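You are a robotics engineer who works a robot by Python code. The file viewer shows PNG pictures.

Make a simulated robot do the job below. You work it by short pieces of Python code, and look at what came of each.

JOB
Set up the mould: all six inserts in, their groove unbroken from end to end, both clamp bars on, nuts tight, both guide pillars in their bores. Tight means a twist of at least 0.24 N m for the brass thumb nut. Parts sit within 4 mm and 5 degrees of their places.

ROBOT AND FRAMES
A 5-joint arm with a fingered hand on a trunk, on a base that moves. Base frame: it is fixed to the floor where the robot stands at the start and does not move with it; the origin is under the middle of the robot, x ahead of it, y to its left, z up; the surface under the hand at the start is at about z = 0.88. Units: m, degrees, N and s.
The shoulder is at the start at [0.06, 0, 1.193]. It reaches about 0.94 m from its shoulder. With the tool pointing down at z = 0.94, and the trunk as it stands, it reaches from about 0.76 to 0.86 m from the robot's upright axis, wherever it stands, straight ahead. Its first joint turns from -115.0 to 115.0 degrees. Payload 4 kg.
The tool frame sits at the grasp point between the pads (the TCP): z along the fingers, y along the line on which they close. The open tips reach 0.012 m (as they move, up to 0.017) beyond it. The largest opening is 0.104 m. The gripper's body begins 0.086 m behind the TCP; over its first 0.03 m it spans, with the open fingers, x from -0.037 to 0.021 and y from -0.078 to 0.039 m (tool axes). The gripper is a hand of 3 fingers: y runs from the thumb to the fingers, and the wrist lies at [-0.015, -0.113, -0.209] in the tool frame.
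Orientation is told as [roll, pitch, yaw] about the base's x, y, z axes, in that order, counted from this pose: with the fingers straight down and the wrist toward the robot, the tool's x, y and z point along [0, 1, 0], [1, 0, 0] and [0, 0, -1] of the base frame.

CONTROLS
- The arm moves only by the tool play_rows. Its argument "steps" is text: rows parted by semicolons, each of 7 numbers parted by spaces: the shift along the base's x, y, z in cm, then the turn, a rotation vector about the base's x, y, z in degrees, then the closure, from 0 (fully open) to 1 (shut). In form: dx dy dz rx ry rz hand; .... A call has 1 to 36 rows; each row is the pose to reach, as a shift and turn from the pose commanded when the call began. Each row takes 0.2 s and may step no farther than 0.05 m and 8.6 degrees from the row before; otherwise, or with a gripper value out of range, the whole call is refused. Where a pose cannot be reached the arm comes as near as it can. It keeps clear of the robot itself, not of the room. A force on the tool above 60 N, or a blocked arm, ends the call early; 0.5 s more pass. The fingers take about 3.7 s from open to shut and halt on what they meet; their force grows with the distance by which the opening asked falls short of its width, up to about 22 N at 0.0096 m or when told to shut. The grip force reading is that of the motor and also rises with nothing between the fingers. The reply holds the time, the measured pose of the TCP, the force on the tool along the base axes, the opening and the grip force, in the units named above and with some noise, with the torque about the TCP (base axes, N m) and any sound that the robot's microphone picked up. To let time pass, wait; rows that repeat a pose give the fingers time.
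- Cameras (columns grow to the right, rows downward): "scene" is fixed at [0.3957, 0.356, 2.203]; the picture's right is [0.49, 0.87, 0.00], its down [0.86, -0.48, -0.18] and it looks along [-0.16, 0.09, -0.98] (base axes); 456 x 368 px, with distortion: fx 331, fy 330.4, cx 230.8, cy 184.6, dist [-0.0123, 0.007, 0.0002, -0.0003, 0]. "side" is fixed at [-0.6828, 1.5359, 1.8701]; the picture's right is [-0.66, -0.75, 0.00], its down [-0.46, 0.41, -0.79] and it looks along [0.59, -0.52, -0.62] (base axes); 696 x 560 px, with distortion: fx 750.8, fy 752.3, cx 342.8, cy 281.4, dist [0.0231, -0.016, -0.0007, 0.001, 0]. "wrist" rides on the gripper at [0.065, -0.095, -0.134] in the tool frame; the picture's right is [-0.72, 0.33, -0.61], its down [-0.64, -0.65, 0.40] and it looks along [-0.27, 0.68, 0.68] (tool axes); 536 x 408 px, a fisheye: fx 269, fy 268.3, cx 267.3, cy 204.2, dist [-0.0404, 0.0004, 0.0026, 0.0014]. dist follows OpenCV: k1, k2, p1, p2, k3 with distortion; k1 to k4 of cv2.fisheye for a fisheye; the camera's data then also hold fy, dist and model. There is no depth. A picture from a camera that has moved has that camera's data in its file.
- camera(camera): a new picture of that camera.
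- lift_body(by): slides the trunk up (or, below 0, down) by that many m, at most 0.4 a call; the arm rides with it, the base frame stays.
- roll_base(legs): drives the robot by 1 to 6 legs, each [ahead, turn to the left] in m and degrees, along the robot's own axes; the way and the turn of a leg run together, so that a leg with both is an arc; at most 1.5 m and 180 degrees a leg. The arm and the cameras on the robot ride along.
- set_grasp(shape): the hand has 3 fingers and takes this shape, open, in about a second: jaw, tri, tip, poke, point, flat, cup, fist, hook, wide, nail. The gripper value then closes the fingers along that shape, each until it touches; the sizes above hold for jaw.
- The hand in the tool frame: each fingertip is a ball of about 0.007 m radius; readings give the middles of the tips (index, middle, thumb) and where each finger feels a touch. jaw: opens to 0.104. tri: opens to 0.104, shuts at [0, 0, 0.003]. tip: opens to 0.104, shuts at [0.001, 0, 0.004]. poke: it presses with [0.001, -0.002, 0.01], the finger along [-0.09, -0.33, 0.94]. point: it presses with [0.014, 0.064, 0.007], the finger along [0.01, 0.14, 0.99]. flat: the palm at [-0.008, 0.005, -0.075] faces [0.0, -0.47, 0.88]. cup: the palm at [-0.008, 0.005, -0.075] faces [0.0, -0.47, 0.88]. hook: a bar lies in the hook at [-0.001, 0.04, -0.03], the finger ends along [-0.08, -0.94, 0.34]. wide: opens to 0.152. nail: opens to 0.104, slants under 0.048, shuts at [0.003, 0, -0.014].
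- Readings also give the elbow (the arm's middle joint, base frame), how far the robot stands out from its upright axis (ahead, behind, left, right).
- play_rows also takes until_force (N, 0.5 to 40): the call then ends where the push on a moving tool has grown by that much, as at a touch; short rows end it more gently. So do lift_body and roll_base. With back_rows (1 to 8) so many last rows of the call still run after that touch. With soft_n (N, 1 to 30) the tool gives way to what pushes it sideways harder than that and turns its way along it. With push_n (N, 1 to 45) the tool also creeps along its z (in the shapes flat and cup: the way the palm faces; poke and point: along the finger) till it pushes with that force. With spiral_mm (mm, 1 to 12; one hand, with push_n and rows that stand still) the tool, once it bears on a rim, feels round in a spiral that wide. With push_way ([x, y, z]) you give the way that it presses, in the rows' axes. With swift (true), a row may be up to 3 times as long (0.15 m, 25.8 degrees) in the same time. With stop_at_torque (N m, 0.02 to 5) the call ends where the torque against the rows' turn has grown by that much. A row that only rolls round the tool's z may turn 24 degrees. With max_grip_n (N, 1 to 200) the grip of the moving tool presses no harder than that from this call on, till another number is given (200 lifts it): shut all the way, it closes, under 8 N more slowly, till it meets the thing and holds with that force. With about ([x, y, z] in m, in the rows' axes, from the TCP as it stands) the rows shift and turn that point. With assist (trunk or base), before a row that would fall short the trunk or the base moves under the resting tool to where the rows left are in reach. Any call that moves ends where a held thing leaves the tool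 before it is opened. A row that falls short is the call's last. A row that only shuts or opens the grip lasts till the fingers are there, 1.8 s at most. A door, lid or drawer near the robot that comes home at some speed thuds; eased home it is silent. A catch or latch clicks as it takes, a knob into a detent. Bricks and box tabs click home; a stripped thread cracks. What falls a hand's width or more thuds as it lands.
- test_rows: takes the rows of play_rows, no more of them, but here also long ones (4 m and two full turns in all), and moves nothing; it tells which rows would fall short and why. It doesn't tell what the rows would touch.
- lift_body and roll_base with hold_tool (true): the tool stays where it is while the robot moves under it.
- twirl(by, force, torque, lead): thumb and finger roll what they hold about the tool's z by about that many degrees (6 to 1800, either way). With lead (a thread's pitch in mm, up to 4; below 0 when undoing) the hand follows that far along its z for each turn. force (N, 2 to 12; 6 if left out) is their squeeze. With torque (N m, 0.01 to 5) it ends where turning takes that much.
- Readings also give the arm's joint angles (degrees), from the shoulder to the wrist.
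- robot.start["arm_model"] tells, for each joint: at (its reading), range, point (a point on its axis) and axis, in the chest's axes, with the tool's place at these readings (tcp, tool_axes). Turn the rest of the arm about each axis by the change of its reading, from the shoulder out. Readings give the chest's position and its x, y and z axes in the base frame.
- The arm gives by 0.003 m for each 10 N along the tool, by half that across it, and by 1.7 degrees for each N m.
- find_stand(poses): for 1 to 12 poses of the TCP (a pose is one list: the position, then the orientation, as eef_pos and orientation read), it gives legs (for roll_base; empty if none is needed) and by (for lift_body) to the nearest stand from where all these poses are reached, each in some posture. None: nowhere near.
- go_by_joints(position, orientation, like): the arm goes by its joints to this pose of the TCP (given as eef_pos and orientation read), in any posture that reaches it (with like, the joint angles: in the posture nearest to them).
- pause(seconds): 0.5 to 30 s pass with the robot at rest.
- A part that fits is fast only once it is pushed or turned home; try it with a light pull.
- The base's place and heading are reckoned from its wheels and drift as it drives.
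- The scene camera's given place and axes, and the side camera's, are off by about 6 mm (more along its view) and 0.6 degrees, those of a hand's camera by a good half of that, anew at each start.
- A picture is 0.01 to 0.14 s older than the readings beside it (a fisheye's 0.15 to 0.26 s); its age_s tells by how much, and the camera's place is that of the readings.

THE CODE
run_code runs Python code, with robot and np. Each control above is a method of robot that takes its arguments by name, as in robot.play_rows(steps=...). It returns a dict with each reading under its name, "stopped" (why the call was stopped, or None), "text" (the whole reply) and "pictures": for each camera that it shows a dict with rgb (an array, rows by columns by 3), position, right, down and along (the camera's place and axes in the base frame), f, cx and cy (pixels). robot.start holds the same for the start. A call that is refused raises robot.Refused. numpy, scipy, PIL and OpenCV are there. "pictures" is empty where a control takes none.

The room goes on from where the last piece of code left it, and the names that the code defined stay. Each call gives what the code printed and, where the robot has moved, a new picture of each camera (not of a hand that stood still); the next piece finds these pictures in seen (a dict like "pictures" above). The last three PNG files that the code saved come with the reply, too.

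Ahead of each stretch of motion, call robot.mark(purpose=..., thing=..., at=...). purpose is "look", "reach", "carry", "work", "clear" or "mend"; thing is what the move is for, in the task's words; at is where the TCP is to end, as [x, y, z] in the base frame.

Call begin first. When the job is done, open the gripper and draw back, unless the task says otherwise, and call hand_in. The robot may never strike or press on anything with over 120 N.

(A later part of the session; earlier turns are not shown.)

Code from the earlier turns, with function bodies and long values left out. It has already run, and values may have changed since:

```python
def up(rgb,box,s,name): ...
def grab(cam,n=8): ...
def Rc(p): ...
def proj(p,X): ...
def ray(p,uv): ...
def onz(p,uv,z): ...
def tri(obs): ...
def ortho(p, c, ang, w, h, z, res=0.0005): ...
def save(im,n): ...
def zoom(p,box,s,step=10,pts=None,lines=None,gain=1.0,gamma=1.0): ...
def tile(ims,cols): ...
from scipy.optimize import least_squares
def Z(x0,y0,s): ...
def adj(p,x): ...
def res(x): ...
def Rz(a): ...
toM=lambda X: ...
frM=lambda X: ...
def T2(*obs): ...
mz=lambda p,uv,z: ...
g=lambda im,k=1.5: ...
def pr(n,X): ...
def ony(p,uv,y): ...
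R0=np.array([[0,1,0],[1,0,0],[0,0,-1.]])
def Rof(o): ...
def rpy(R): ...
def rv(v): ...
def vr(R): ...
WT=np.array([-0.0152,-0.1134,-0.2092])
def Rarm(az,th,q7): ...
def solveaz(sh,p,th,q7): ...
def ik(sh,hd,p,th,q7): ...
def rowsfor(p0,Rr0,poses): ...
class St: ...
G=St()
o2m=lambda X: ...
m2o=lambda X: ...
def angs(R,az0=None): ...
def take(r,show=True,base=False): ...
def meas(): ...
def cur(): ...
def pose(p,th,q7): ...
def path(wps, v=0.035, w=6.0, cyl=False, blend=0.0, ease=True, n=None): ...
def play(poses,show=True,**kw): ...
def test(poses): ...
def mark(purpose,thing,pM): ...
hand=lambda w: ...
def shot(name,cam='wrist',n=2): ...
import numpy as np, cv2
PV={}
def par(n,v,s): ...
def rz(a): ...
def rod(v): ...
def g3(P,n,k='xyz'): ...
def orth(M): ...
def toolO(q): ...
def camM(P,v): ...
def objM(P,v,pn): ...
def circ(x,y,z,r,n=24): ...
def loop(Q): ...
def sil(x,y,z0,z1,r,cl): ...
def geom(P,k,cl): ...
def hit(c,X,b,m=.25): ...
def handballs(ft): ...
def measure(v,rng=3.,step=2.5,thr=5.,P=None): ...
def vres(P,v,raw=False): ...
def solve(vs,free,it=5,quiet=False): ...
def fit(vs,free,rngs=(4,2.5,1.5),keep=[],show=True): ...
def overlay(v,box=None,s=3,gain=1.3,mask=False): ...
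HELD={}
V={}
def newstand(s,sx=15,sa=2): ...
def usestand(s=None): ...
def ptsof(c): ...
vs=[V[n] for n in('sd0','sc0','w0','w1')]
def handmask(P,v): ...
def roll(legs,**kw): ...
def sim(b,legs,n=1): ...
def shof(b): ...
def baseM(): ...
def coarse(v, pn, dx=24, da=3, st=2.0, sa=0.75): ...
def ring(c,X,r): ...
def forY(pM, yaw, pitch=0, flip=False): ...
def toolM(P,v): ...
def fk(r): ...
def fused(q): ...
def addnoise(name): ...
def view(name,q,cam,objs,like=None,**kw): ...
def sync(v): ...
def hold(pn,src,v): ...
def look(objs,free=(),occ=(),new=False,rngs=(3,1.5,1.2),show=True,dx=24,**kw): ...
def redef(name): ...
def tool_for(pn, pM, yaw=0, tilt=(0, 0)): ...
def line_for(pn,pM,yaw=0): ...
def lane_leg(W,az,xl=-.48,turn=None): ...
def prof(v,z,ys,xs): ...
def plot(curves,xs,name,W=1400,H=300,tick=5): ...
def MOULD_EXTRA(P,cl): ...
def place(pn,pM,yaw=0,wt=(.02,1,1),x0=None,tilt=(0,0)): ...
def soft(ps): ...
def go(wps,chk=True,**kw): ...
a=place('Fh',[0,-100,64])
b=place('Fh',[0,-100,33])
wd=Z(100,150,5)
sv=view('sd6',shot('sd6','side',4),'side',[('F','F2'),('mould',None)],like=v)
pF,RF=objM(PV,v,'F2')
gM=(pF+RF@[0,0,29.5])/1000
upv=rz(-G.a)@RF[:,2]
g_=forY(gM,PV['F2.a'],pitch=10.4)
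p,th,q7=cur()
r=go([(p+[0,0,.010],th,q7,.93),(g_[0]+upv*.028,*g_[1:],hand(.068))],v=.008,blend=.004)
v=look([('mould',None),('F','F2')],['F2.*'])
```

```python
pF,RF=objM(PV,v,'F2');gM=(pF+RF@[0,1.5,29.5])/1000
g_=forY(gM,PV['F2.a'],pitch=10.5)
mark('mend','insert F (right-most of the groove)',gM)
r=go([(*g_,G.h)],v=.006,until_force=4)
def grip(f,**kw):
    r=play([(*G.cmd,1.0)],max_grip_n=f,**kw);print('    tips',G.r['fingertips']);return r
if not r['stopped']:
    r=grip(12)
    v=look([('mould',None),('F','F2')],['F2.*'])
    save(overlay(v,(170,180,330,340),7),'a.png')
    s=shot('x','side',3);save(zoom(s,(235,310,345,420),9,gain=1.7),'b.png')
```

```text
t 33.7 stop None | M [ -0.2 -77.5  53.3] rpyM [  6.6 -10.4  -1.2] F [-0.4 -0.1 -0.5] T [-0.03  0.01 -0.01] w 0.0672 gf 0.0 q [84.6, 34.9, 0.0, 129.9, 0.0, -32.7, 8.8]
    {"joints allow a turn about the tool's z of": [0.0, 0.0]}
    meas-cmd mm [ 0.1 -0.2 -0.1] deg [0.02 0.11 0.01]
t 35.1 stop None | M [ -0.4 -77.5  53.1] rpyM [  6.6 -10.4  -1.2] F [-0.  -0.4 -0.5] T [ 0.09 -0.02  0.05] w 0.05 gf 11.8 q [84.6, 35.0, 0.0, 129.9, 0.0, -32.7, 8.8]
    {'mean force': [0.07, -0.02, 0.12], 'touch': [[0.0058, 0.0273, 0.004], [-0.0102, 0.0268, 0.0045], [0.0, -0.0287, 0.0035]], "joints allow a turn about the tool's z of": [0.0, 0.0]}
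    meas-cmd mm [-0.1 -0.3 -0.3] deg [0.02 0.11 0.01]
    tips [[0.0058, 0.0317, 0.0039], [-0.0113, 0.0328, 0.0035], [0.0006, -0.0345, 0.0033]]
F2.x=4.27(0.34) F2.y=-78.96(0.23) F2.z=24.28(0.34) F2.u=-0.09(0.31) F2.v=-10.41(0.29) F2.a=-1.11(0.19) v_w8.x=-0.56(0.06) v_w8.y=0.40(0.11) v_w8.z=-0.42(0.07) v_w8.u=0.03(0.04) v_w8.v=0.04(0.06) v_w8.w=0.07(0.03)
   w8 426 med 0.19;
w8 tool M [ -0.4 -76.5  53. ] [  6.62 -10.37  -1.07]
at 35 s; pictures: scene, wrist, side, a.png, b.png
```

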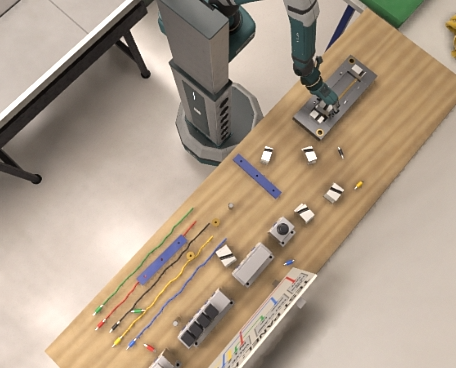

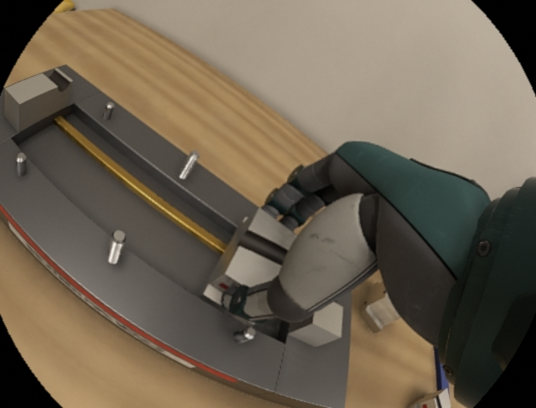

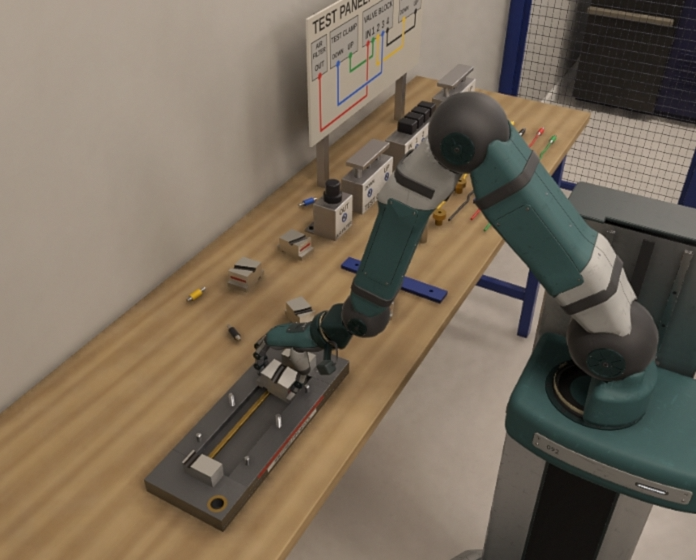

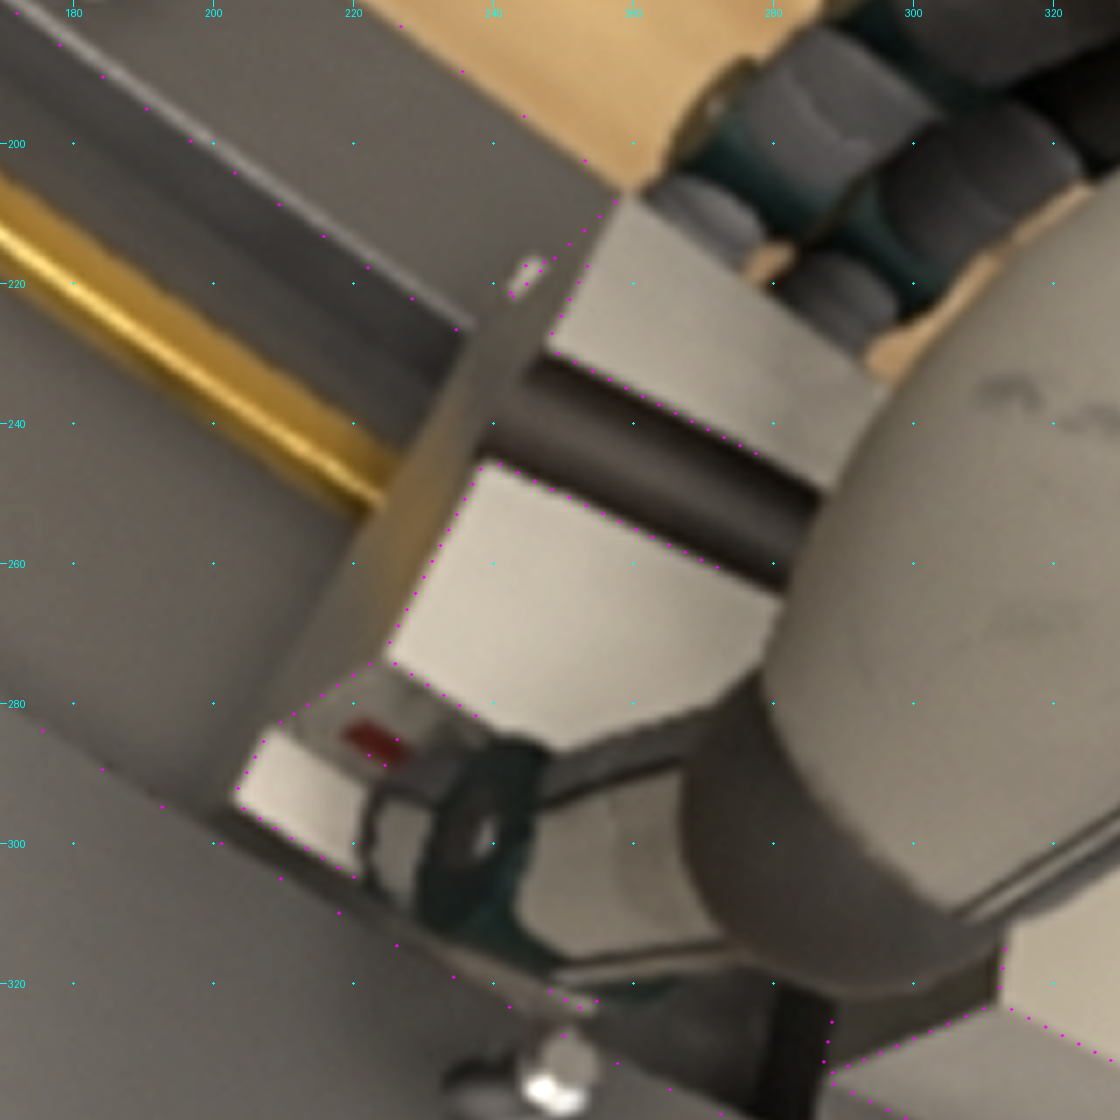

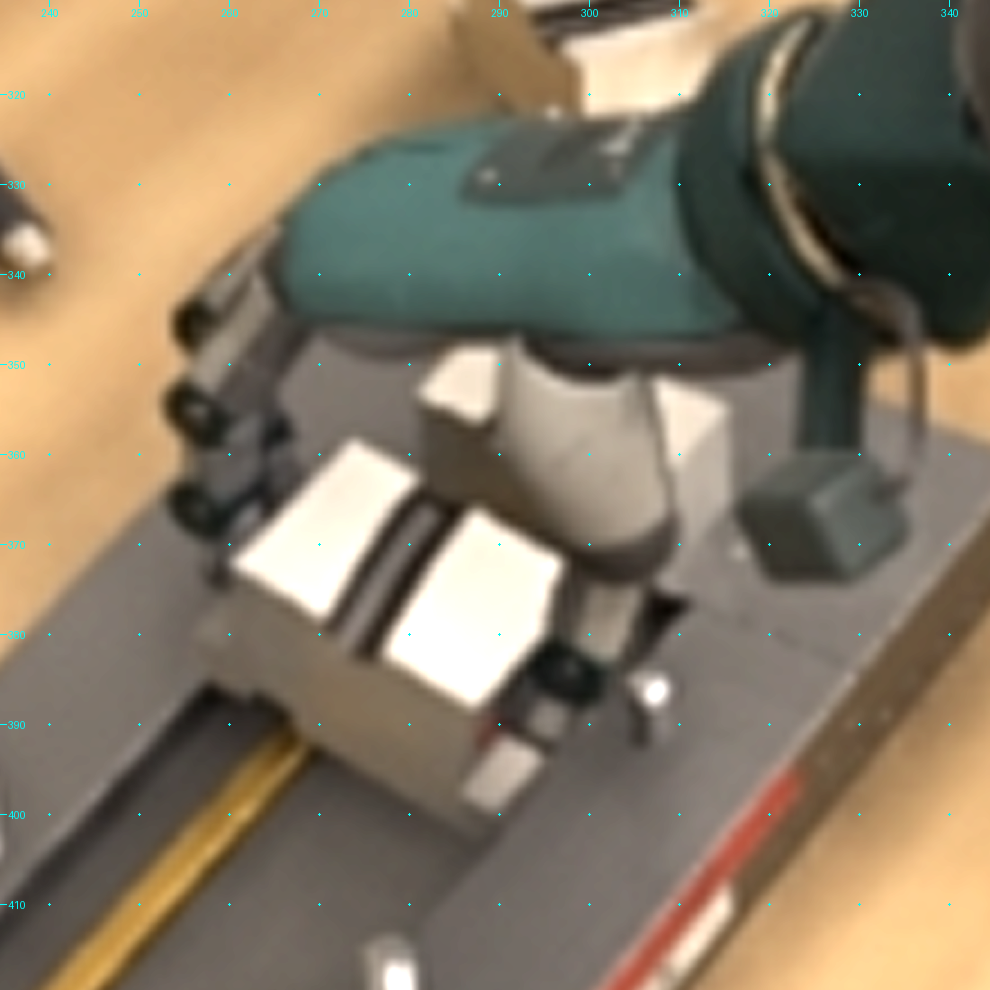

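```python
hold('Fh','F2',v);print(g3(PV,'Fh'))
a=place('Fh',[3,-80,30],-.7,tilt=(0,-7));b=place('Fh',[0,-88,31]);print(G.err)
mark('mend','insert F (right-most of the groove)',[0,-.088,.06])
r=go([(*a,1),(*b,1)],v=.004,w=2.5,blend=.003,chk=False);print(G.r['fingertips'])
v=look([('mould',None),('F','Fh')],['Fh.*'])
def side(v,objs,free,show=True,n=3,rngs=(1.5,1.2),**kw):
    sv=view('sd'+v['name'],shot('sd'+v['name'],'side',n),'side',objs,like=v,**kw)
    fit([v,sv],free+[f"v_{v['name']}.*"],rngs,show=show);sync(v)
    for k,pn in objs:
        if pn in HELD: p,R=objM(PV,v,pn);print('   held (with side)',pn,np.round(p,2),np.round(vr(R),2))
    return sv
sv=side(v,[('F','Fh'),('mould',None)],['Fh.*'])
save(overlay(v,(170,180,330,340),6),'a.png');save(overlay(sv,(235,310,345,420),8,gain=1.6),'b.png')
```

```text
[ -0.5065  -2.4197 -29.1373]
[-2.5986 -0.0001 -0.0007]
t 37.0 stop None | M [ -0.  -85.5  61.7] rpyM [ 4.1 -0.4  0. ] F [-0.3 -0.1 -2.2] T [0.02 0.03 0.02] w 0.0498 gf 11.8 q [85.4, 32.3, 0.0, 124.4, 0.0, -14.3, 6.6]
    {'touch': [[0.0058, 0.0273, 0.004], [-0.0117, 0.0268, 0.0045], [0.0003, -0.0294, 0.0027]], "joints allow a turn about the tool's z of": [0.0, 0.0]}
    meas-cmd mm [-0.1 -1.4  1.7] deg [ 0.31 -0.37 -0.01]
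[[0.0058, 0.0317, 0.0039], [-0.0119, 0.032, 0.0038], [0.0006, -0.0345, 0.0033]]
Fh.x=-0.85(0.16) Fh.y=-2.67(0.12) Fh.z=-29.72(0.33) Fh.u=0.43(0.20) Fh.v=-0.01(0.24) Fh.a=-0.69(0.13) v_w9.x=-0.14(0.06) v_w9.y=0.98(0.12) v_w9.z=-1.67(0.08) v_w9.u=0.11(0.04) v_w9.v=-0.04(0.06) v_w9.w=0.13(0.03)
   w9 457 med 0.11;
w9 tool M [  0.1 -84.   59.3] [ 4.14 -0.51  0.08]
   held Fh [ -0.5  -87.86  29.71] [-1.94 -0.59 -0.67]
Fh.x=-1.01(0.15) Fh.y=-2.64(0.12) Fh.z=-29.18(0.29) Fh.u=0.34(0.20) Fh.v=-0.23(0.24) Fh.a=-0.74(0.13) v_w9.x=-0.09(0.06) v_w9.y=0.84(0.11) v_w9.z=-1.69(0.08) v_w9.u=0.14(0.04) v_w9.v=-0.02(0.06) v_w9.w=0.15(0.03)
   w9 453 med 0.14;   sdw9 356 med 0.07;
   held (with side) Fh [ -0.62 -87.93  30.22] [-1.99 -0.78 -0.69]
at 37 s; pictures: scene, wrist, side, a.png, b.png
```

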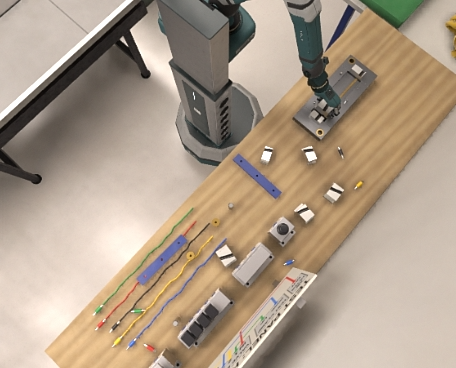

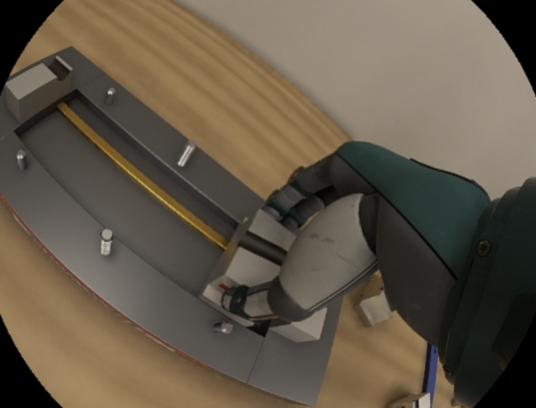

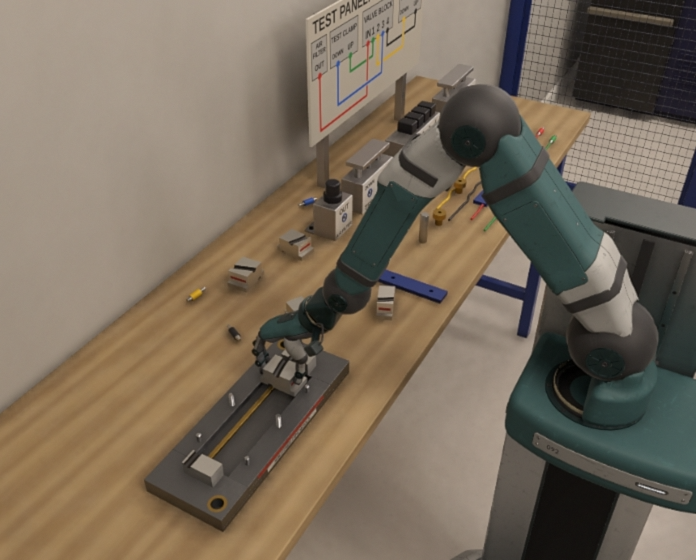

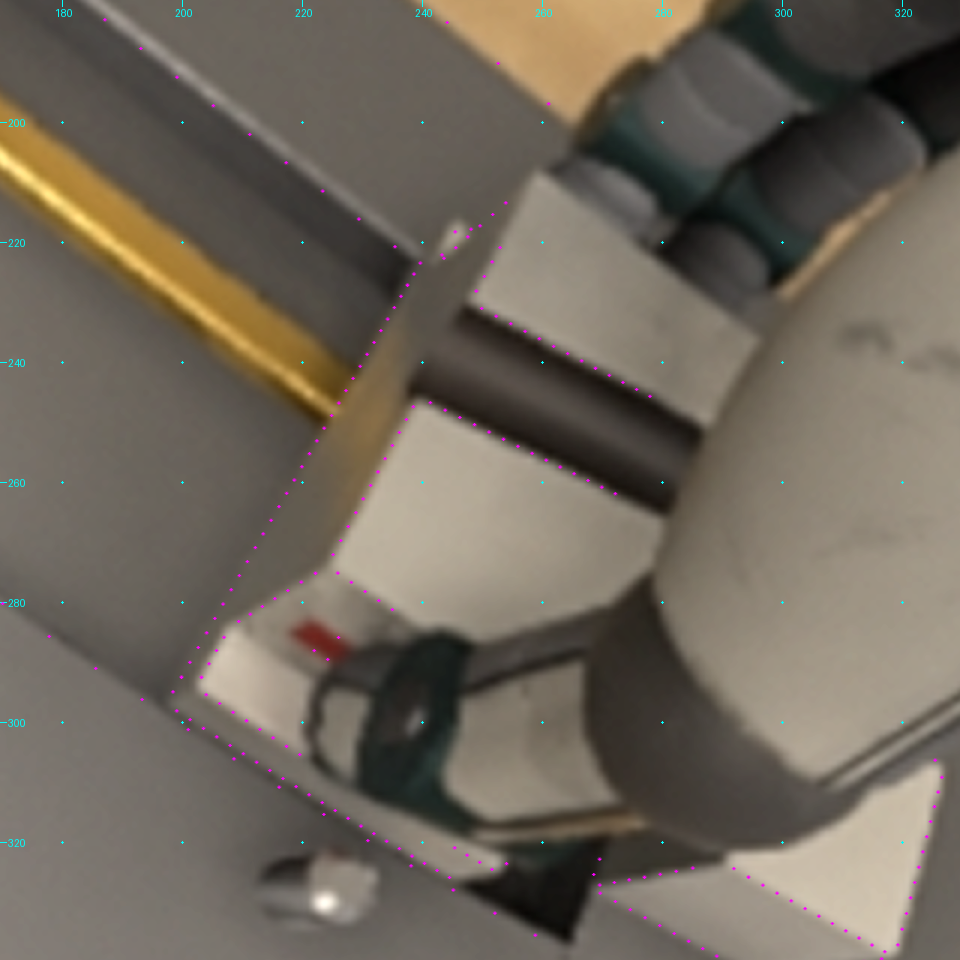

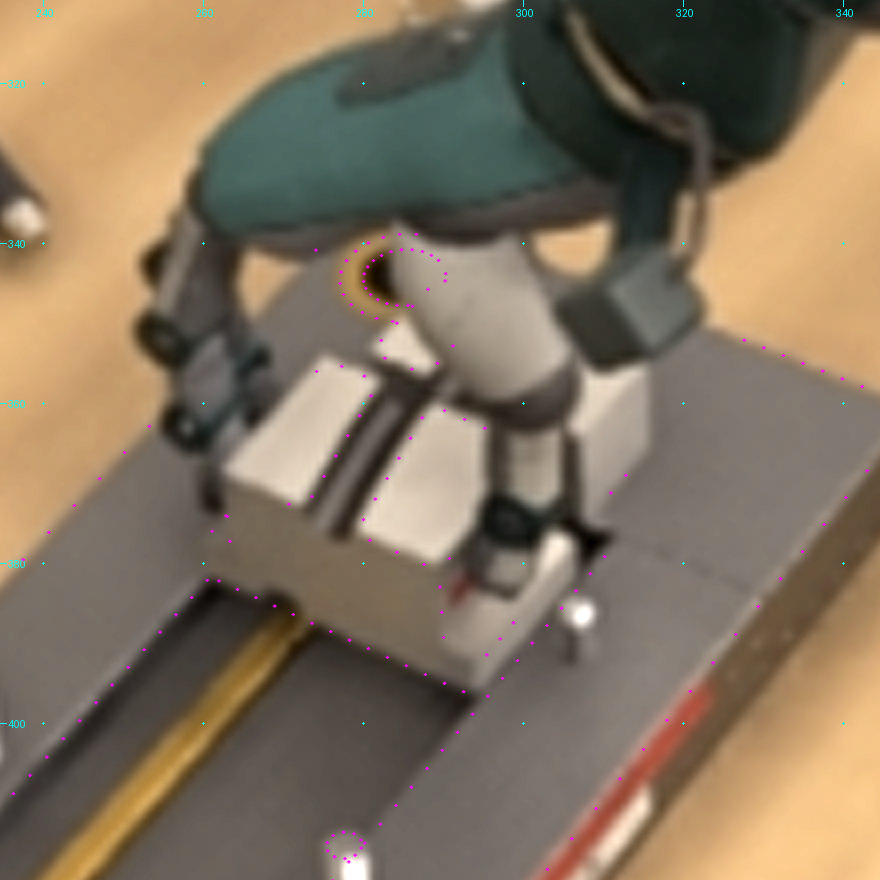

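```python
def addnoise(name):
    for c in 'xyz': par(f'v_{name}.{c}',0,.9)
    for c in 'uvw': par(f'v_{name}.{c}',0,.13)
a=place('Fh',[0,-101,30.5]);b=place('Fh',[0,-101,20.5]);print(G.err)
mark('carry','insert F (right-most of the groove)',[0,-.103,.048])
r=go([(*a,1),(*b,1)],v=.003,w=2,blend=.002,chk=False,until_force=4);print(G.r['fingertips'])
v=look([('mould',None),('F','Fh')],['Fh.*'],show=False)
```

```text
[-3.7237 -0.0001 -0.001 ]
t 39.5 stop None | M [  1.  -98.5  50.5] rpyM [2.5 0.5 0.6] F [-0.2 -0.3 -1.9] T [-0.01  0.   -0.02] w 0.0491 gf 12.0 q [86.7, 34.0, 0.0, 123.3, 0.0, -13.8, 4.1]
    {'touch': [[0.0061, 0.0277, 0.0033], [-0.0109, 0.0271, 0.0042], [-0.0005, -0.0298, 0.0035]], "joints allow a turn about the tool's z of": [0.0, 0.0]}
    meas-cmd mm [ 0.6 -2.2  1.1] deg [-0.01  0.18 -0.13]
[[0.0061, 0.0315, 0.004], [-0.0119, 0.032, 0.0038], [0.0006, -0.0345, 0.0033]]
w10 tool M [  1.9 -97.6  50.3] [2.57 0.44 0.82]
   held Fh [   0.28 -102.25   21.06] [-3.83  0.53  0.09]
at 39 s; pictures: scene, wrist, side
```

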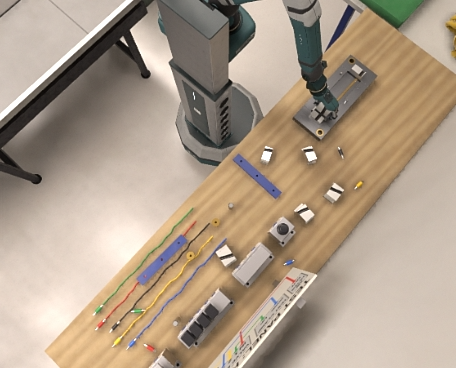

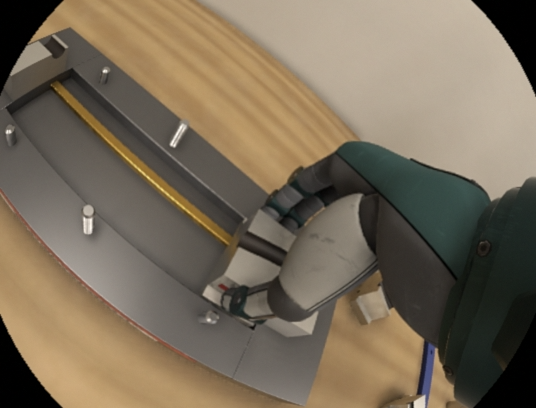

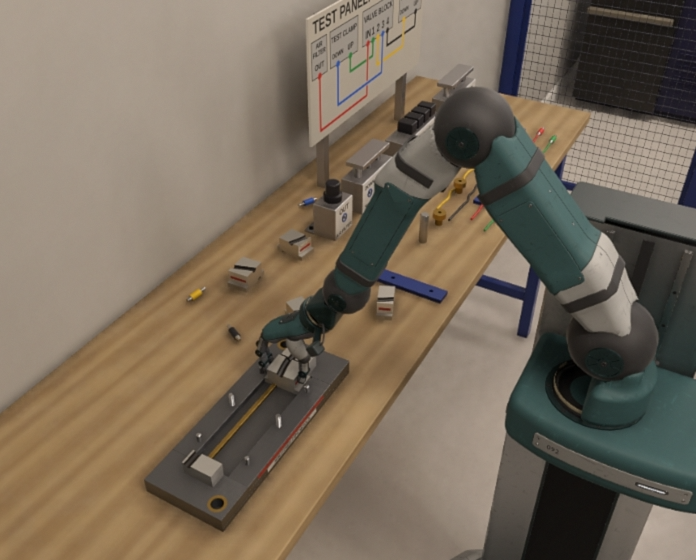

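```python
a=place('Fh',[0,-104.8,20.2]);b=place('Fh',[0,-104.8,17.6])
r=go([(*a,1),(*b,1)],v=.0012,w=2,chk=False,until_force=4);print(G.r['fingertips'])
v=look([('mould',None),('F','Fh')],['Fh.*'],show=False)
if objM(PV,v,'Fh')[0][2]<20.5:
    mark('clear','insert F (right-most of the groove)',[0,-.1,.13])
    r=play([(*G.cmd,hand(.063))]);print(G.r['fingertips'])
    for c,x,s in zip('xyzuva',(0,-104.5,18,0,0,0),(1,4,1,1,1,2)): par('Fs.'+c,x,s)
    v=look([('mould',None),('F','Fs')],['Fs.*'])
```

```text
t 41.4 stop None | M [   1.1 -101.3   47.8] rpyM [2.2 0.2 0.7] F [ 0.7 -0.1 -0.3] T [ 0.04 -0.03  0.01] w 0.049 gf 11.8 q [86.9, 34.2, 0.0, 123.7, 0.0, -14.9, 3.7]
    {'touch': [[0.0058, 0.0269, 0.0049], [-0.0102, 0.0272, 0.0041], [0.0001, -0.0287, 0.0032]], "joints allow a turn about the tool's z of": [0.0, 0.0]}
    meas-cmd mm [ 0.1 -1.3  1. ] deg [-0.09  0.27 -0.01]
[[0.0066, 0.0312, 0.004], [-0.0119, 0.032, 0.0038], [0.0006, -0.0345, 0.0033]]
w11 tool M [  1.2 -99.7  47.9] [2.38 0.01 0.91]
   held Fh [   0.42 -104.04   18.7 ] [-2.33 -0.51  0.52]
t 42.6 stop None | M [   0.3 -100.2   46.7] rpyM [2.2 0.3 0.7] F [-2.4  0.2  0.3] T [-0.01  0.03  0.02] w 0.0627 gf 0.0 q [86.9, 34.4, 0.0, 123.7, 0.0, -15.0, 3.7]
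    {'mean force': [-0.74, -0.51, 0.24], 'touch': [[0.007, 0.0446, 0.0051], None, None], "joints allow a turn about the tool's z of": [0.0, 0.0]}
    meas-cmd mm [-0.8 -0.7 -1.3] deg [-0.26  0.21 -0.17]
[[0.0062, 0.0368, 0.0036], [-0.012, 0.0397, 0.0042], [-0.0009, -0.04, 0.0028]]
Fs.x=0.48(0.30) Fs.y=-103.33(0.25) Fs.z=17.58(0.37) Fs.u=0.20(0.31) Fs.v=-0.44(0.31) Fs.a=1.36(0.20) v_w12.x=0.49(0.06) v_w12.y=0.38(0.13) v_w12.z=-0.18(0.10) v_w12.u=0.09(0.04) v_w12.v=-0.14(0.07) v_w12.w=0.14(0.03)
   w12 341 med 0.11;
w12 tool M [  0.4 -99.8  46.5] [2.33 0.06 0.9 ]
at 43 s; pictures: scene, wrist, side
```

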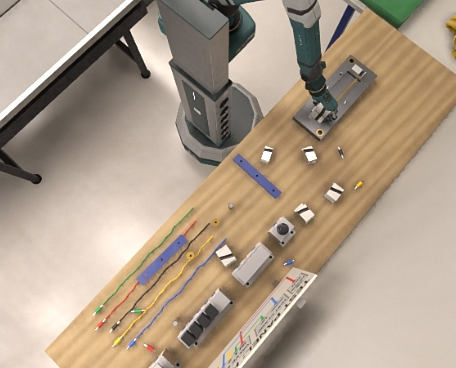

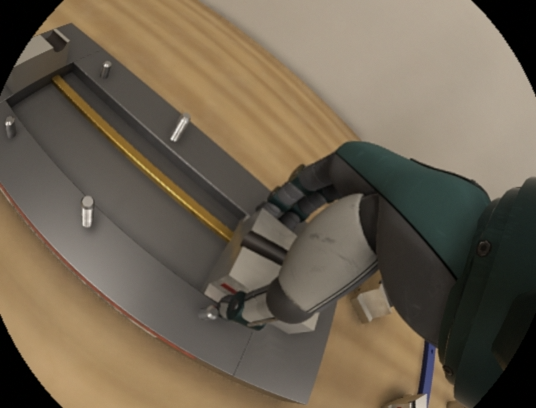

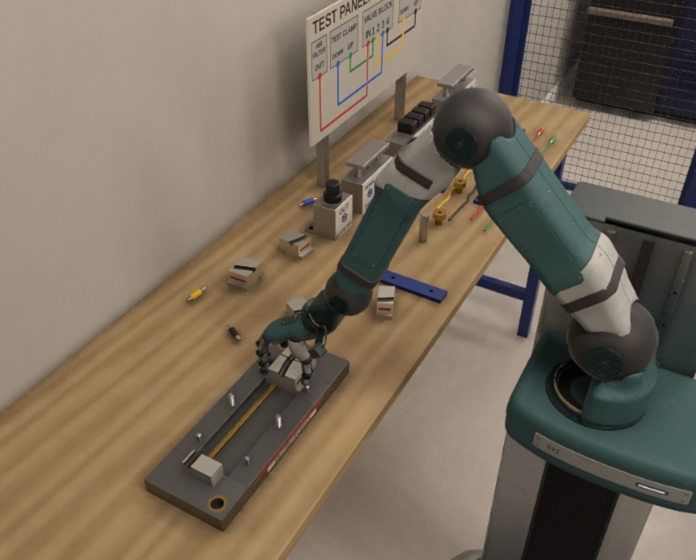

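```python
p,th,q7=cur();G.h=hand(.063)
r=go([(p+m2o([-.002,-.001,.012])-m2o([0,0,0]),th,q7,G.h),(p+[0,0,.075],th,q7,hand(.064))],v=.015,blend=.005)
v=look([('mould',None),('F','Fs'),('B','B0')],['Fs.*']);sv=side(v,[('F','Fs'),('mould',None)],['Fs.*'])
vs+= [V['w7'],V['w8'],v,sv];V['w7']['objs']=[('mould',None)];V['w7']['occ']=[('F','F2')];V['w8']['objs']=[('mould',None)];V['w8']['occ']=[('F','F2')]
def line(pM,yaw,rho,flip=False):
    R=rz(yaw)@rv([rho,0,0])@R0;az,th,q7=angs(R,yaw+180*flip);return (np.array(pM)+R@WT)[:2],az,th,q7
for rho in(-22,-25,-28,-31):
    W,az,th,q7=line([.254,-.328,.028],3.7,rho);W2,az2,_,_=line([0,-.03,.046],90,rho)
    u=lambda a:np.array([np.cos(np.radians(a)),np.sin(np.radians(a))])
    print(rho,round(az,1),round(th,1),round(q7,1),'pick',W-.64*u(az),'place',round(az2,1),W2-.65*u(az2))
print(baseM())
```

```text
t 44.8 stop None | M [  -0.1 -101.4  122.7] rpyM [2.2 0.2 0.7] F [-0.3 -0.4  0.5] T [-0.01 -0.03 -0.01] w 0.0643 gf 0.0 q [86.9, 23.0, 0.0, 124.3, 0.0, -4.3, 3.7]
    {"joints allow a turn about the tool's z of": [0.0, 0.0]}
    meas-cmd mm [ 0.  -1.7  1.2] deg [-0.17  0.09  0.16]
Fs.x=0.16(0.23) Fs.y=-103.03(0.27) Fs.z=17.96(0.38) Fs.u=-0.04(0.37) Fs.v=-0.09(0.34) Fs.a=1.10(0.19) v_w13.x=-0.14(0.13) v_w13.y=0.58(0.15) v_w13.z=-0.49(0.10) v_w13.u=-0.01(0.04) v_w13.v=-0.11(0.07) v_w13.w=0.08(0.03)
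   w13 511 med 0.08;
w13 tool M [  0.6 -99.9 122.6] [ 2.23 -0.02  0.81]
Fs.x=0.27(0.21) Fs.y=-102.91(0.26) Fs.z=17.83(0.31) Fs.u=0.06(0.35) Fs.v=-0.18(0.32) Fs.a=1.08(0.19) v_w13.x=-0.11(0.12) v_w13.y=0.68(0.15) v_w13.z=-0.48(0.10) v_w13.u=-0.03(0.04) v_w13.v=-0.10(0.07) v_w13.w=0.08(0.03)
   w13 509 med 0.08;   sdw13 426 med 0.07;
-22 -22.7 137.8 -33.9 pick [-0.4536 -0.0239] place 63.6 [-0.3536 -0.7254]
-25 -25.6 136.4 -37.8 pick [-0.4412  0.0155] place 60.7 [-0.3926 -0.7103]
-28 -28.2 134.8 -41.5 pick [-0.4285  0.052 ] place 58.1 [-0.4285 -0.6951]
-31 -30.7 133.2 -45.0 pick [-0.4159  0.0855] place 55.6 [-0.4615 -0.68  ]
[-0.5011 -0.2096 90.5969]
at 45 s; pictures: scene, wrist, side
```

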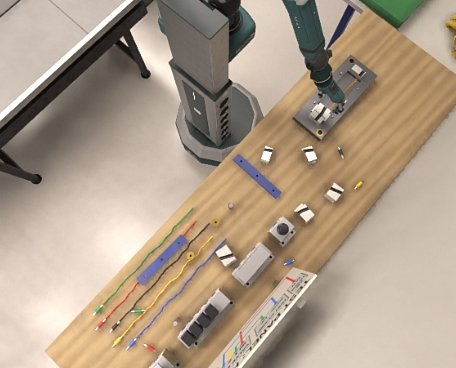

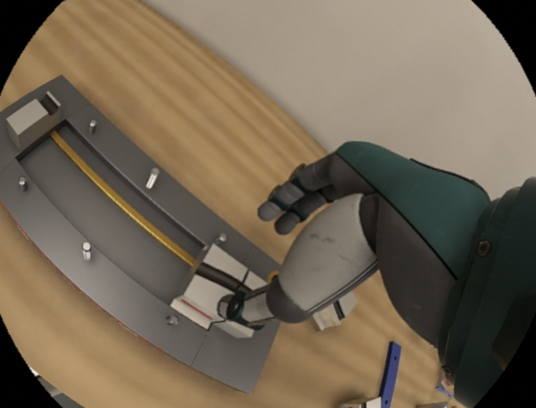

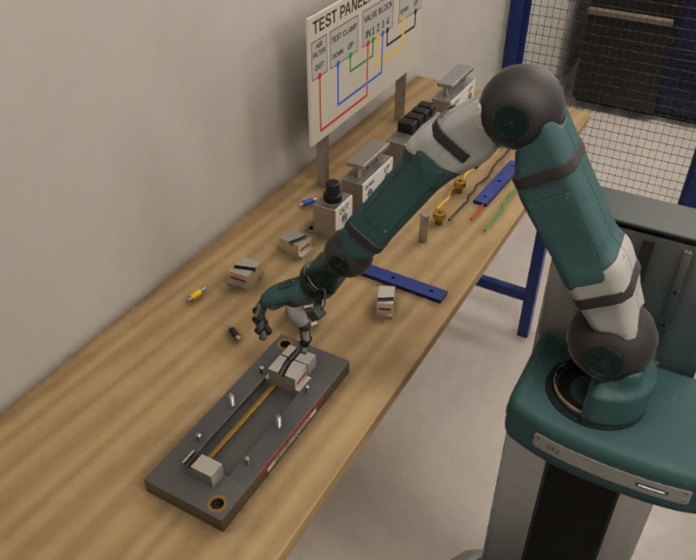

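```python
def arc_to(S_):
    b=baseM();return [least_squares(lambda x:shof(sim(b,[x])[-1])-S_,[.1*np.sign((np.array(S_)-shof(b))@u(b[2])),0]).x]
legs=arc_to([-.425,.024]);print(legs,sim(baseM(),legs))
mark('reach','insert C (second from the right)',[.254,-.328,.028])
r=roll(legs)
INS=[('F','Fs')]
v=look([('mould',None),('B','B0')]+INS,new=True);print(baseM(),o2m(G.sh))
pM=np.array([PV['C0.x'],PV['C0.y']+6,70])/1000;g_=forY(pM,PV['C0.a']+90);print(g_,rpy(rz(G.a)@pose(*g_)[1]))
r=go([(*g_,hand(.064))],v=.035,w=6)
v=look([('C','C0'),('D','D0'),('mould',None),('B','B0')],['C0.*','C.*'])
save(overlay(v,s=2.5),'a.png')
```

```text
[array([  0.1894, -30.0436])] [[-0.4545 -0.0282 60.5532]]
t 46.9 stop None | M [  35.4 -184.8  122.9] rpyM [  2.4   0.  -30.2] F [-0.4 -0.2 -0.4] T [-0.01 -0.01 -0.02] w 0.0643 gf 0.0 q [87.0, 22.9, 0.0, 124.5, 0.0, -4.4, 4.1]
    base M [-0.452 -0.024 60.147] shoulder M [-0.422  0.028  0.313]
coarse sw14 [ 0.6 -2.   0.   0. ]
sw14.x=33.75(0.91) sw14.y=-184.41(0.90) sw14.a=-18.54(0.13) sw14.z=-0.06(0.28) v_w14.x=-0.01(0.90) v_w14.y=0.00(0.90) v_w14.z=-0.57(0.31) v_w14.u=0.03(0.06) v_w14.v=0.14(0.07) v_w14.w=-0.00(0.13)
   w14 438 med 0.19;
w14 tool M [  33.9 -183.6  122.6] [  2.39   0.18 -30.31]
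[-0.4529 -0.0217 59.9663] [-0.4228  0.0302  0.3128]
(array([0.4303, 0.8382, 0.9508]), np.float64(135.8957740908699), np.float64(-38.96842057025699)) [-25.9564   0.       3.4454]
t 49.5 stop None | M [ 253.7 -322.1   69.9] rpyM [-25.9   0.    3.5] F [-0.2  0.3  0.4] T [0.02 0.   0.04] w 0.0643 gf 0.2 q [86.6, 61.5, 0.0, 64.2, 0.0, 10.2, -38.9]
    {"joints allow a turn about the tool's z of": [0.0, 0.0]}
    meas-cmd mm [-0.4 -0.3 -0.1] deg [0.05 0.02 0.01]
C0.x=254.80(0.27) C0.y=-328.45(0.19) C0.a=-86.89(0.20) C.wd=47.12(0.25) C.gl=-12.33(0.22) C.gr=0.37(0.21) v_w15.x=2.87(0.17) v_w15.y=1.82(0.15) v_w15.z=0.01(0.25) v_w15.u=0.05(0.08) v_w15.v=-0.06(0.11) v_w15.w=0.06(0.06)
   w15 283 med 0.09;
w15 tool M [ 256.3 -320.2   69.3] [-25.85  -0.07   3.53]
at 50 s; pictures: scene, wrist, side, a.png
```

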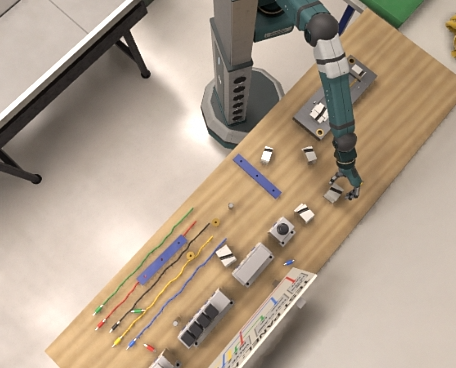

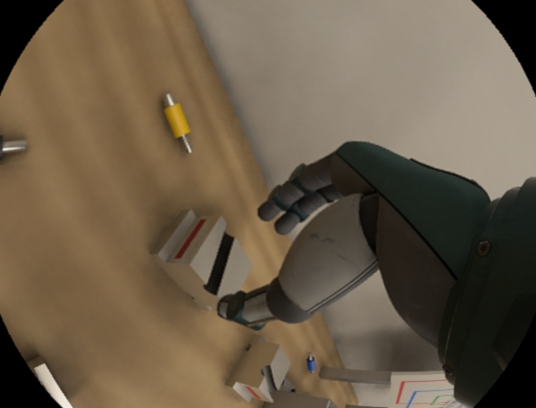

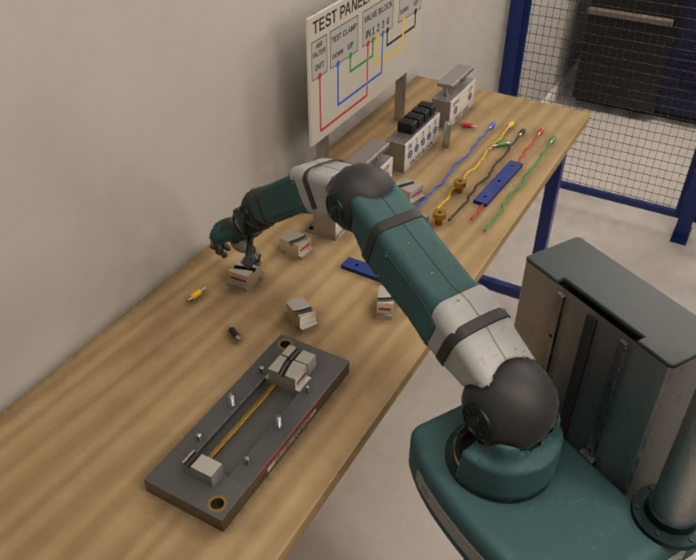

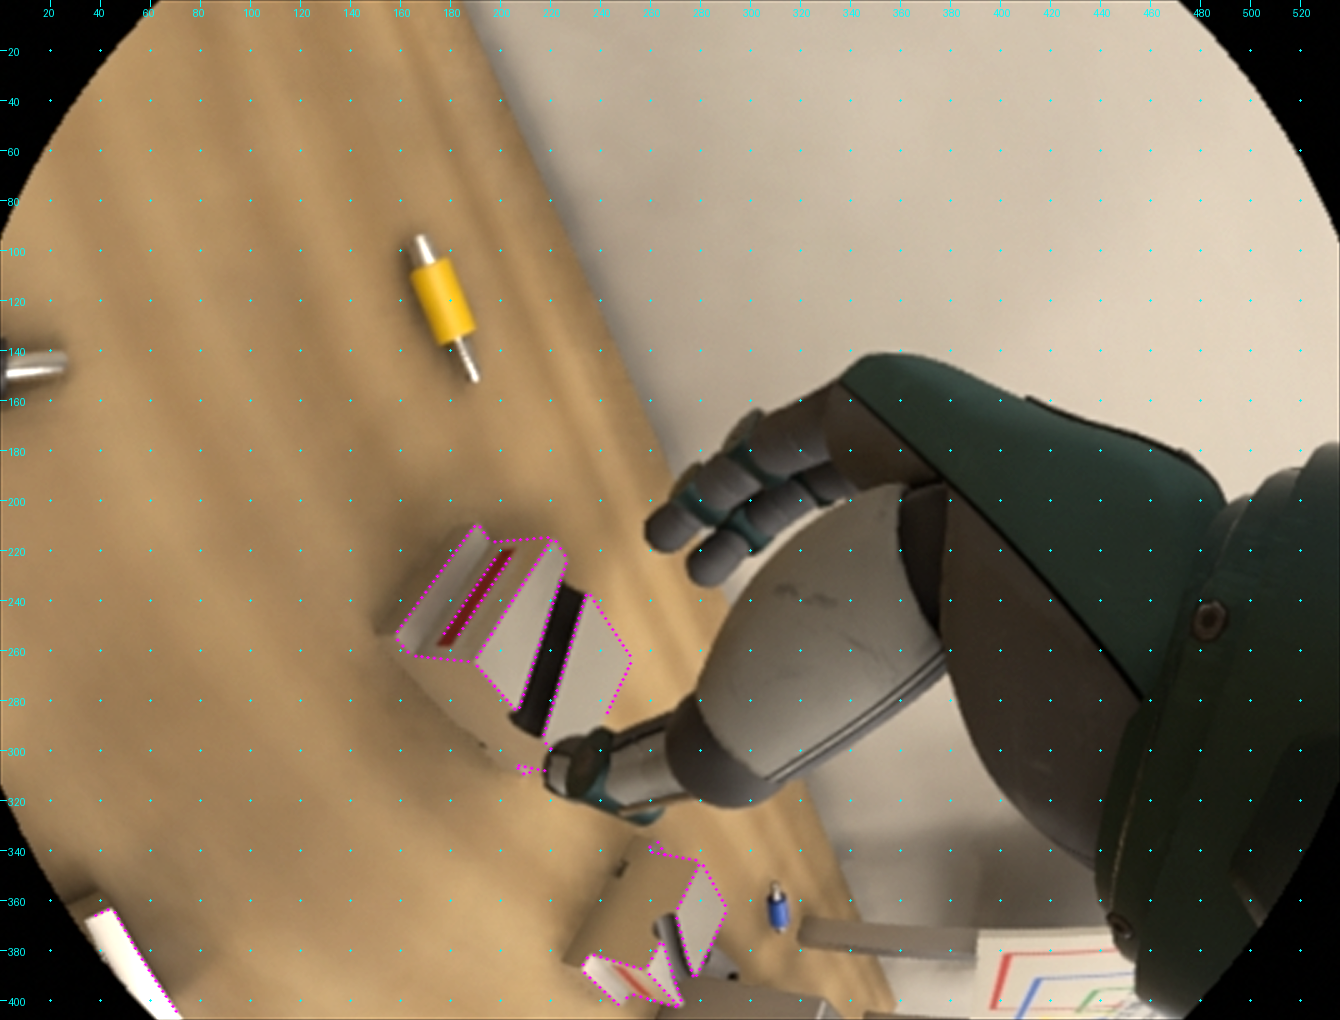

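```python
vs.append(v)
pM=np.array([PV['C0.x']-.1,PV['C0.y']+2.2,24.5])/1000;g_=forY(pM,PV['C0.a']+90)
mark('reach','insert C (second from the right)',pM)
r=go([(g_[0]+[0,0,.028],*g_[1:],G.h),(*g_,G.h)],v=.012,blend=.008)
r=grip(12)
for c in 'xya': par('C1.'+c,PV['C0.'+c],3)
v=look([('C','C1'),('D','D0')],['C1.*']);hold('Ch','C1',v);print(g3(PV,'Ch'))
if all(t is not None for t in G.r['touch']):
    mark('carry','insert C (second from the right)',[0,-.035,.043])
    p,th,q7=cur();r=go([(p+[0,0,.03],th,q7,1)],v=.01,chk=False);print(G.r['fingertips'])
    v=look([('C','Ch'),('D','D0')],['Ch.*'])
save(overlay(v,(170,180,330,340),7),'a.png')
```

```text
t 51.3 stop None | M [ 250.5 -329.9   24.3] rpyM [-25.9   0.    3. ] F [ 0.1  0.6 -0.2] T [-0.03  0.02  0.  ] w 0.0643 gf 0.1 q [87.1, 66.8, 0.0, 61.8, 0.0, 7.3, -38.9]
    {"joints allow a turn about the tool's z of": [0.0, 0.0]}
    meas-cmd mm [-2.8 -4.8 -0.2] deg [-0.09 -0.04 -0.15]
t 53.0 stop None | M [ 250.5 -329.9   24.6] rpyM [-26.1  -0.1   3. ] F [1.  0.9 0.6] T [ 0.01 -0.01  0.02] w 0.0392 gf 12.8 q [87.1, 66.7, 0.0, 61.9, 0.0, 7.3, -38.9]
    {'mean force': [0.31, -0.07, -0.02], 'touch': [[0.0054, 0.0206, 0.004], [-0.0107, 0.0212, 0.0042], [0.0001, -0.0257, 0.0034]], "joints allow a turn about the tool's z of": [0.0, 0.0]}
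    meas-cmd mm [-2.8 -4.8  0.1] deg [-0.24 -0.2  -0.15]
    tips [[0.0065, 0.0263, 0.0037], [-0.0114, 0.0263, 0.0041], [0.0003, -0.0303, 0.0033]]
C1.x=257.59(0.60) C1.y=-328.36(0.56) C1.a=-86.78(0.38) v_w16.x=2.99(0.31) v_w16.y=2.16(0.63) v_w16.z=1.01(0.29) v_w16.u=0.07(0.10) v_w16.v=-0.04(0.11) v_w16.w=0.09(0.12)
   w16 161 med 0.18;
w16 tool M [ 254.  -327.1   25.6] [-25.9   -0.15   3.04]
[  1.4321   3.507  -25.577 ]
t 54.6 stop None | M [ 252.  -327.9   54. ] rpyM [-25.9  -0.1   3. ] F [ 0.2 -0.4 -2.4] T [ 0.01 -0.01  0.03] w 0.039 gf 12.0 q [87.0, 63.2, 0.0, 63.3, 0.0, 9.3, -38.9]
    {'touch': [[0.0063, 0.0205, 0.0038], [-0.0113, 0.0209, 0.0044], [0.0012, -0.0261, 0.0026]], "joints allow a turn about the tool's z of": [0.0, 0.0]}
    meas-cmd mm [-1.7 -1.3 -1.6] deg [-0.02  0.05 -0.13]
[[0.0065, 0.0263, 0.0037], [-0.0114, 0.0263, 0.0041], [0.0011, -0.0308, 0.0035]]
Ch.x=1.26(0.31) Ch.y=2.44(0.72) Ch.z=-27.41(0.37) Ch.u=-0.20(0.65) Ch.v=1.87(0.33) Ch.a=-0.85(0.61) v_w17.x=2.20(0.31) v_w17.y=1.79(0.64) v_w17.z=-0.32(0.40) v_w17.u=0.00(0.11) v_w17.v=-0.04(0.11) v_w17.w=0.03(0.11)
   w17 195 med 0.2;
w17 tool M [ 254.4 -326.4   54.4] [-25.88  -0.13   3.01]
   held Ch [ 256.9  -327.56   26.95] [  1.25   1.7  -87.66]
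at 55 s; pictures: scene, wrist, side, a.png
```

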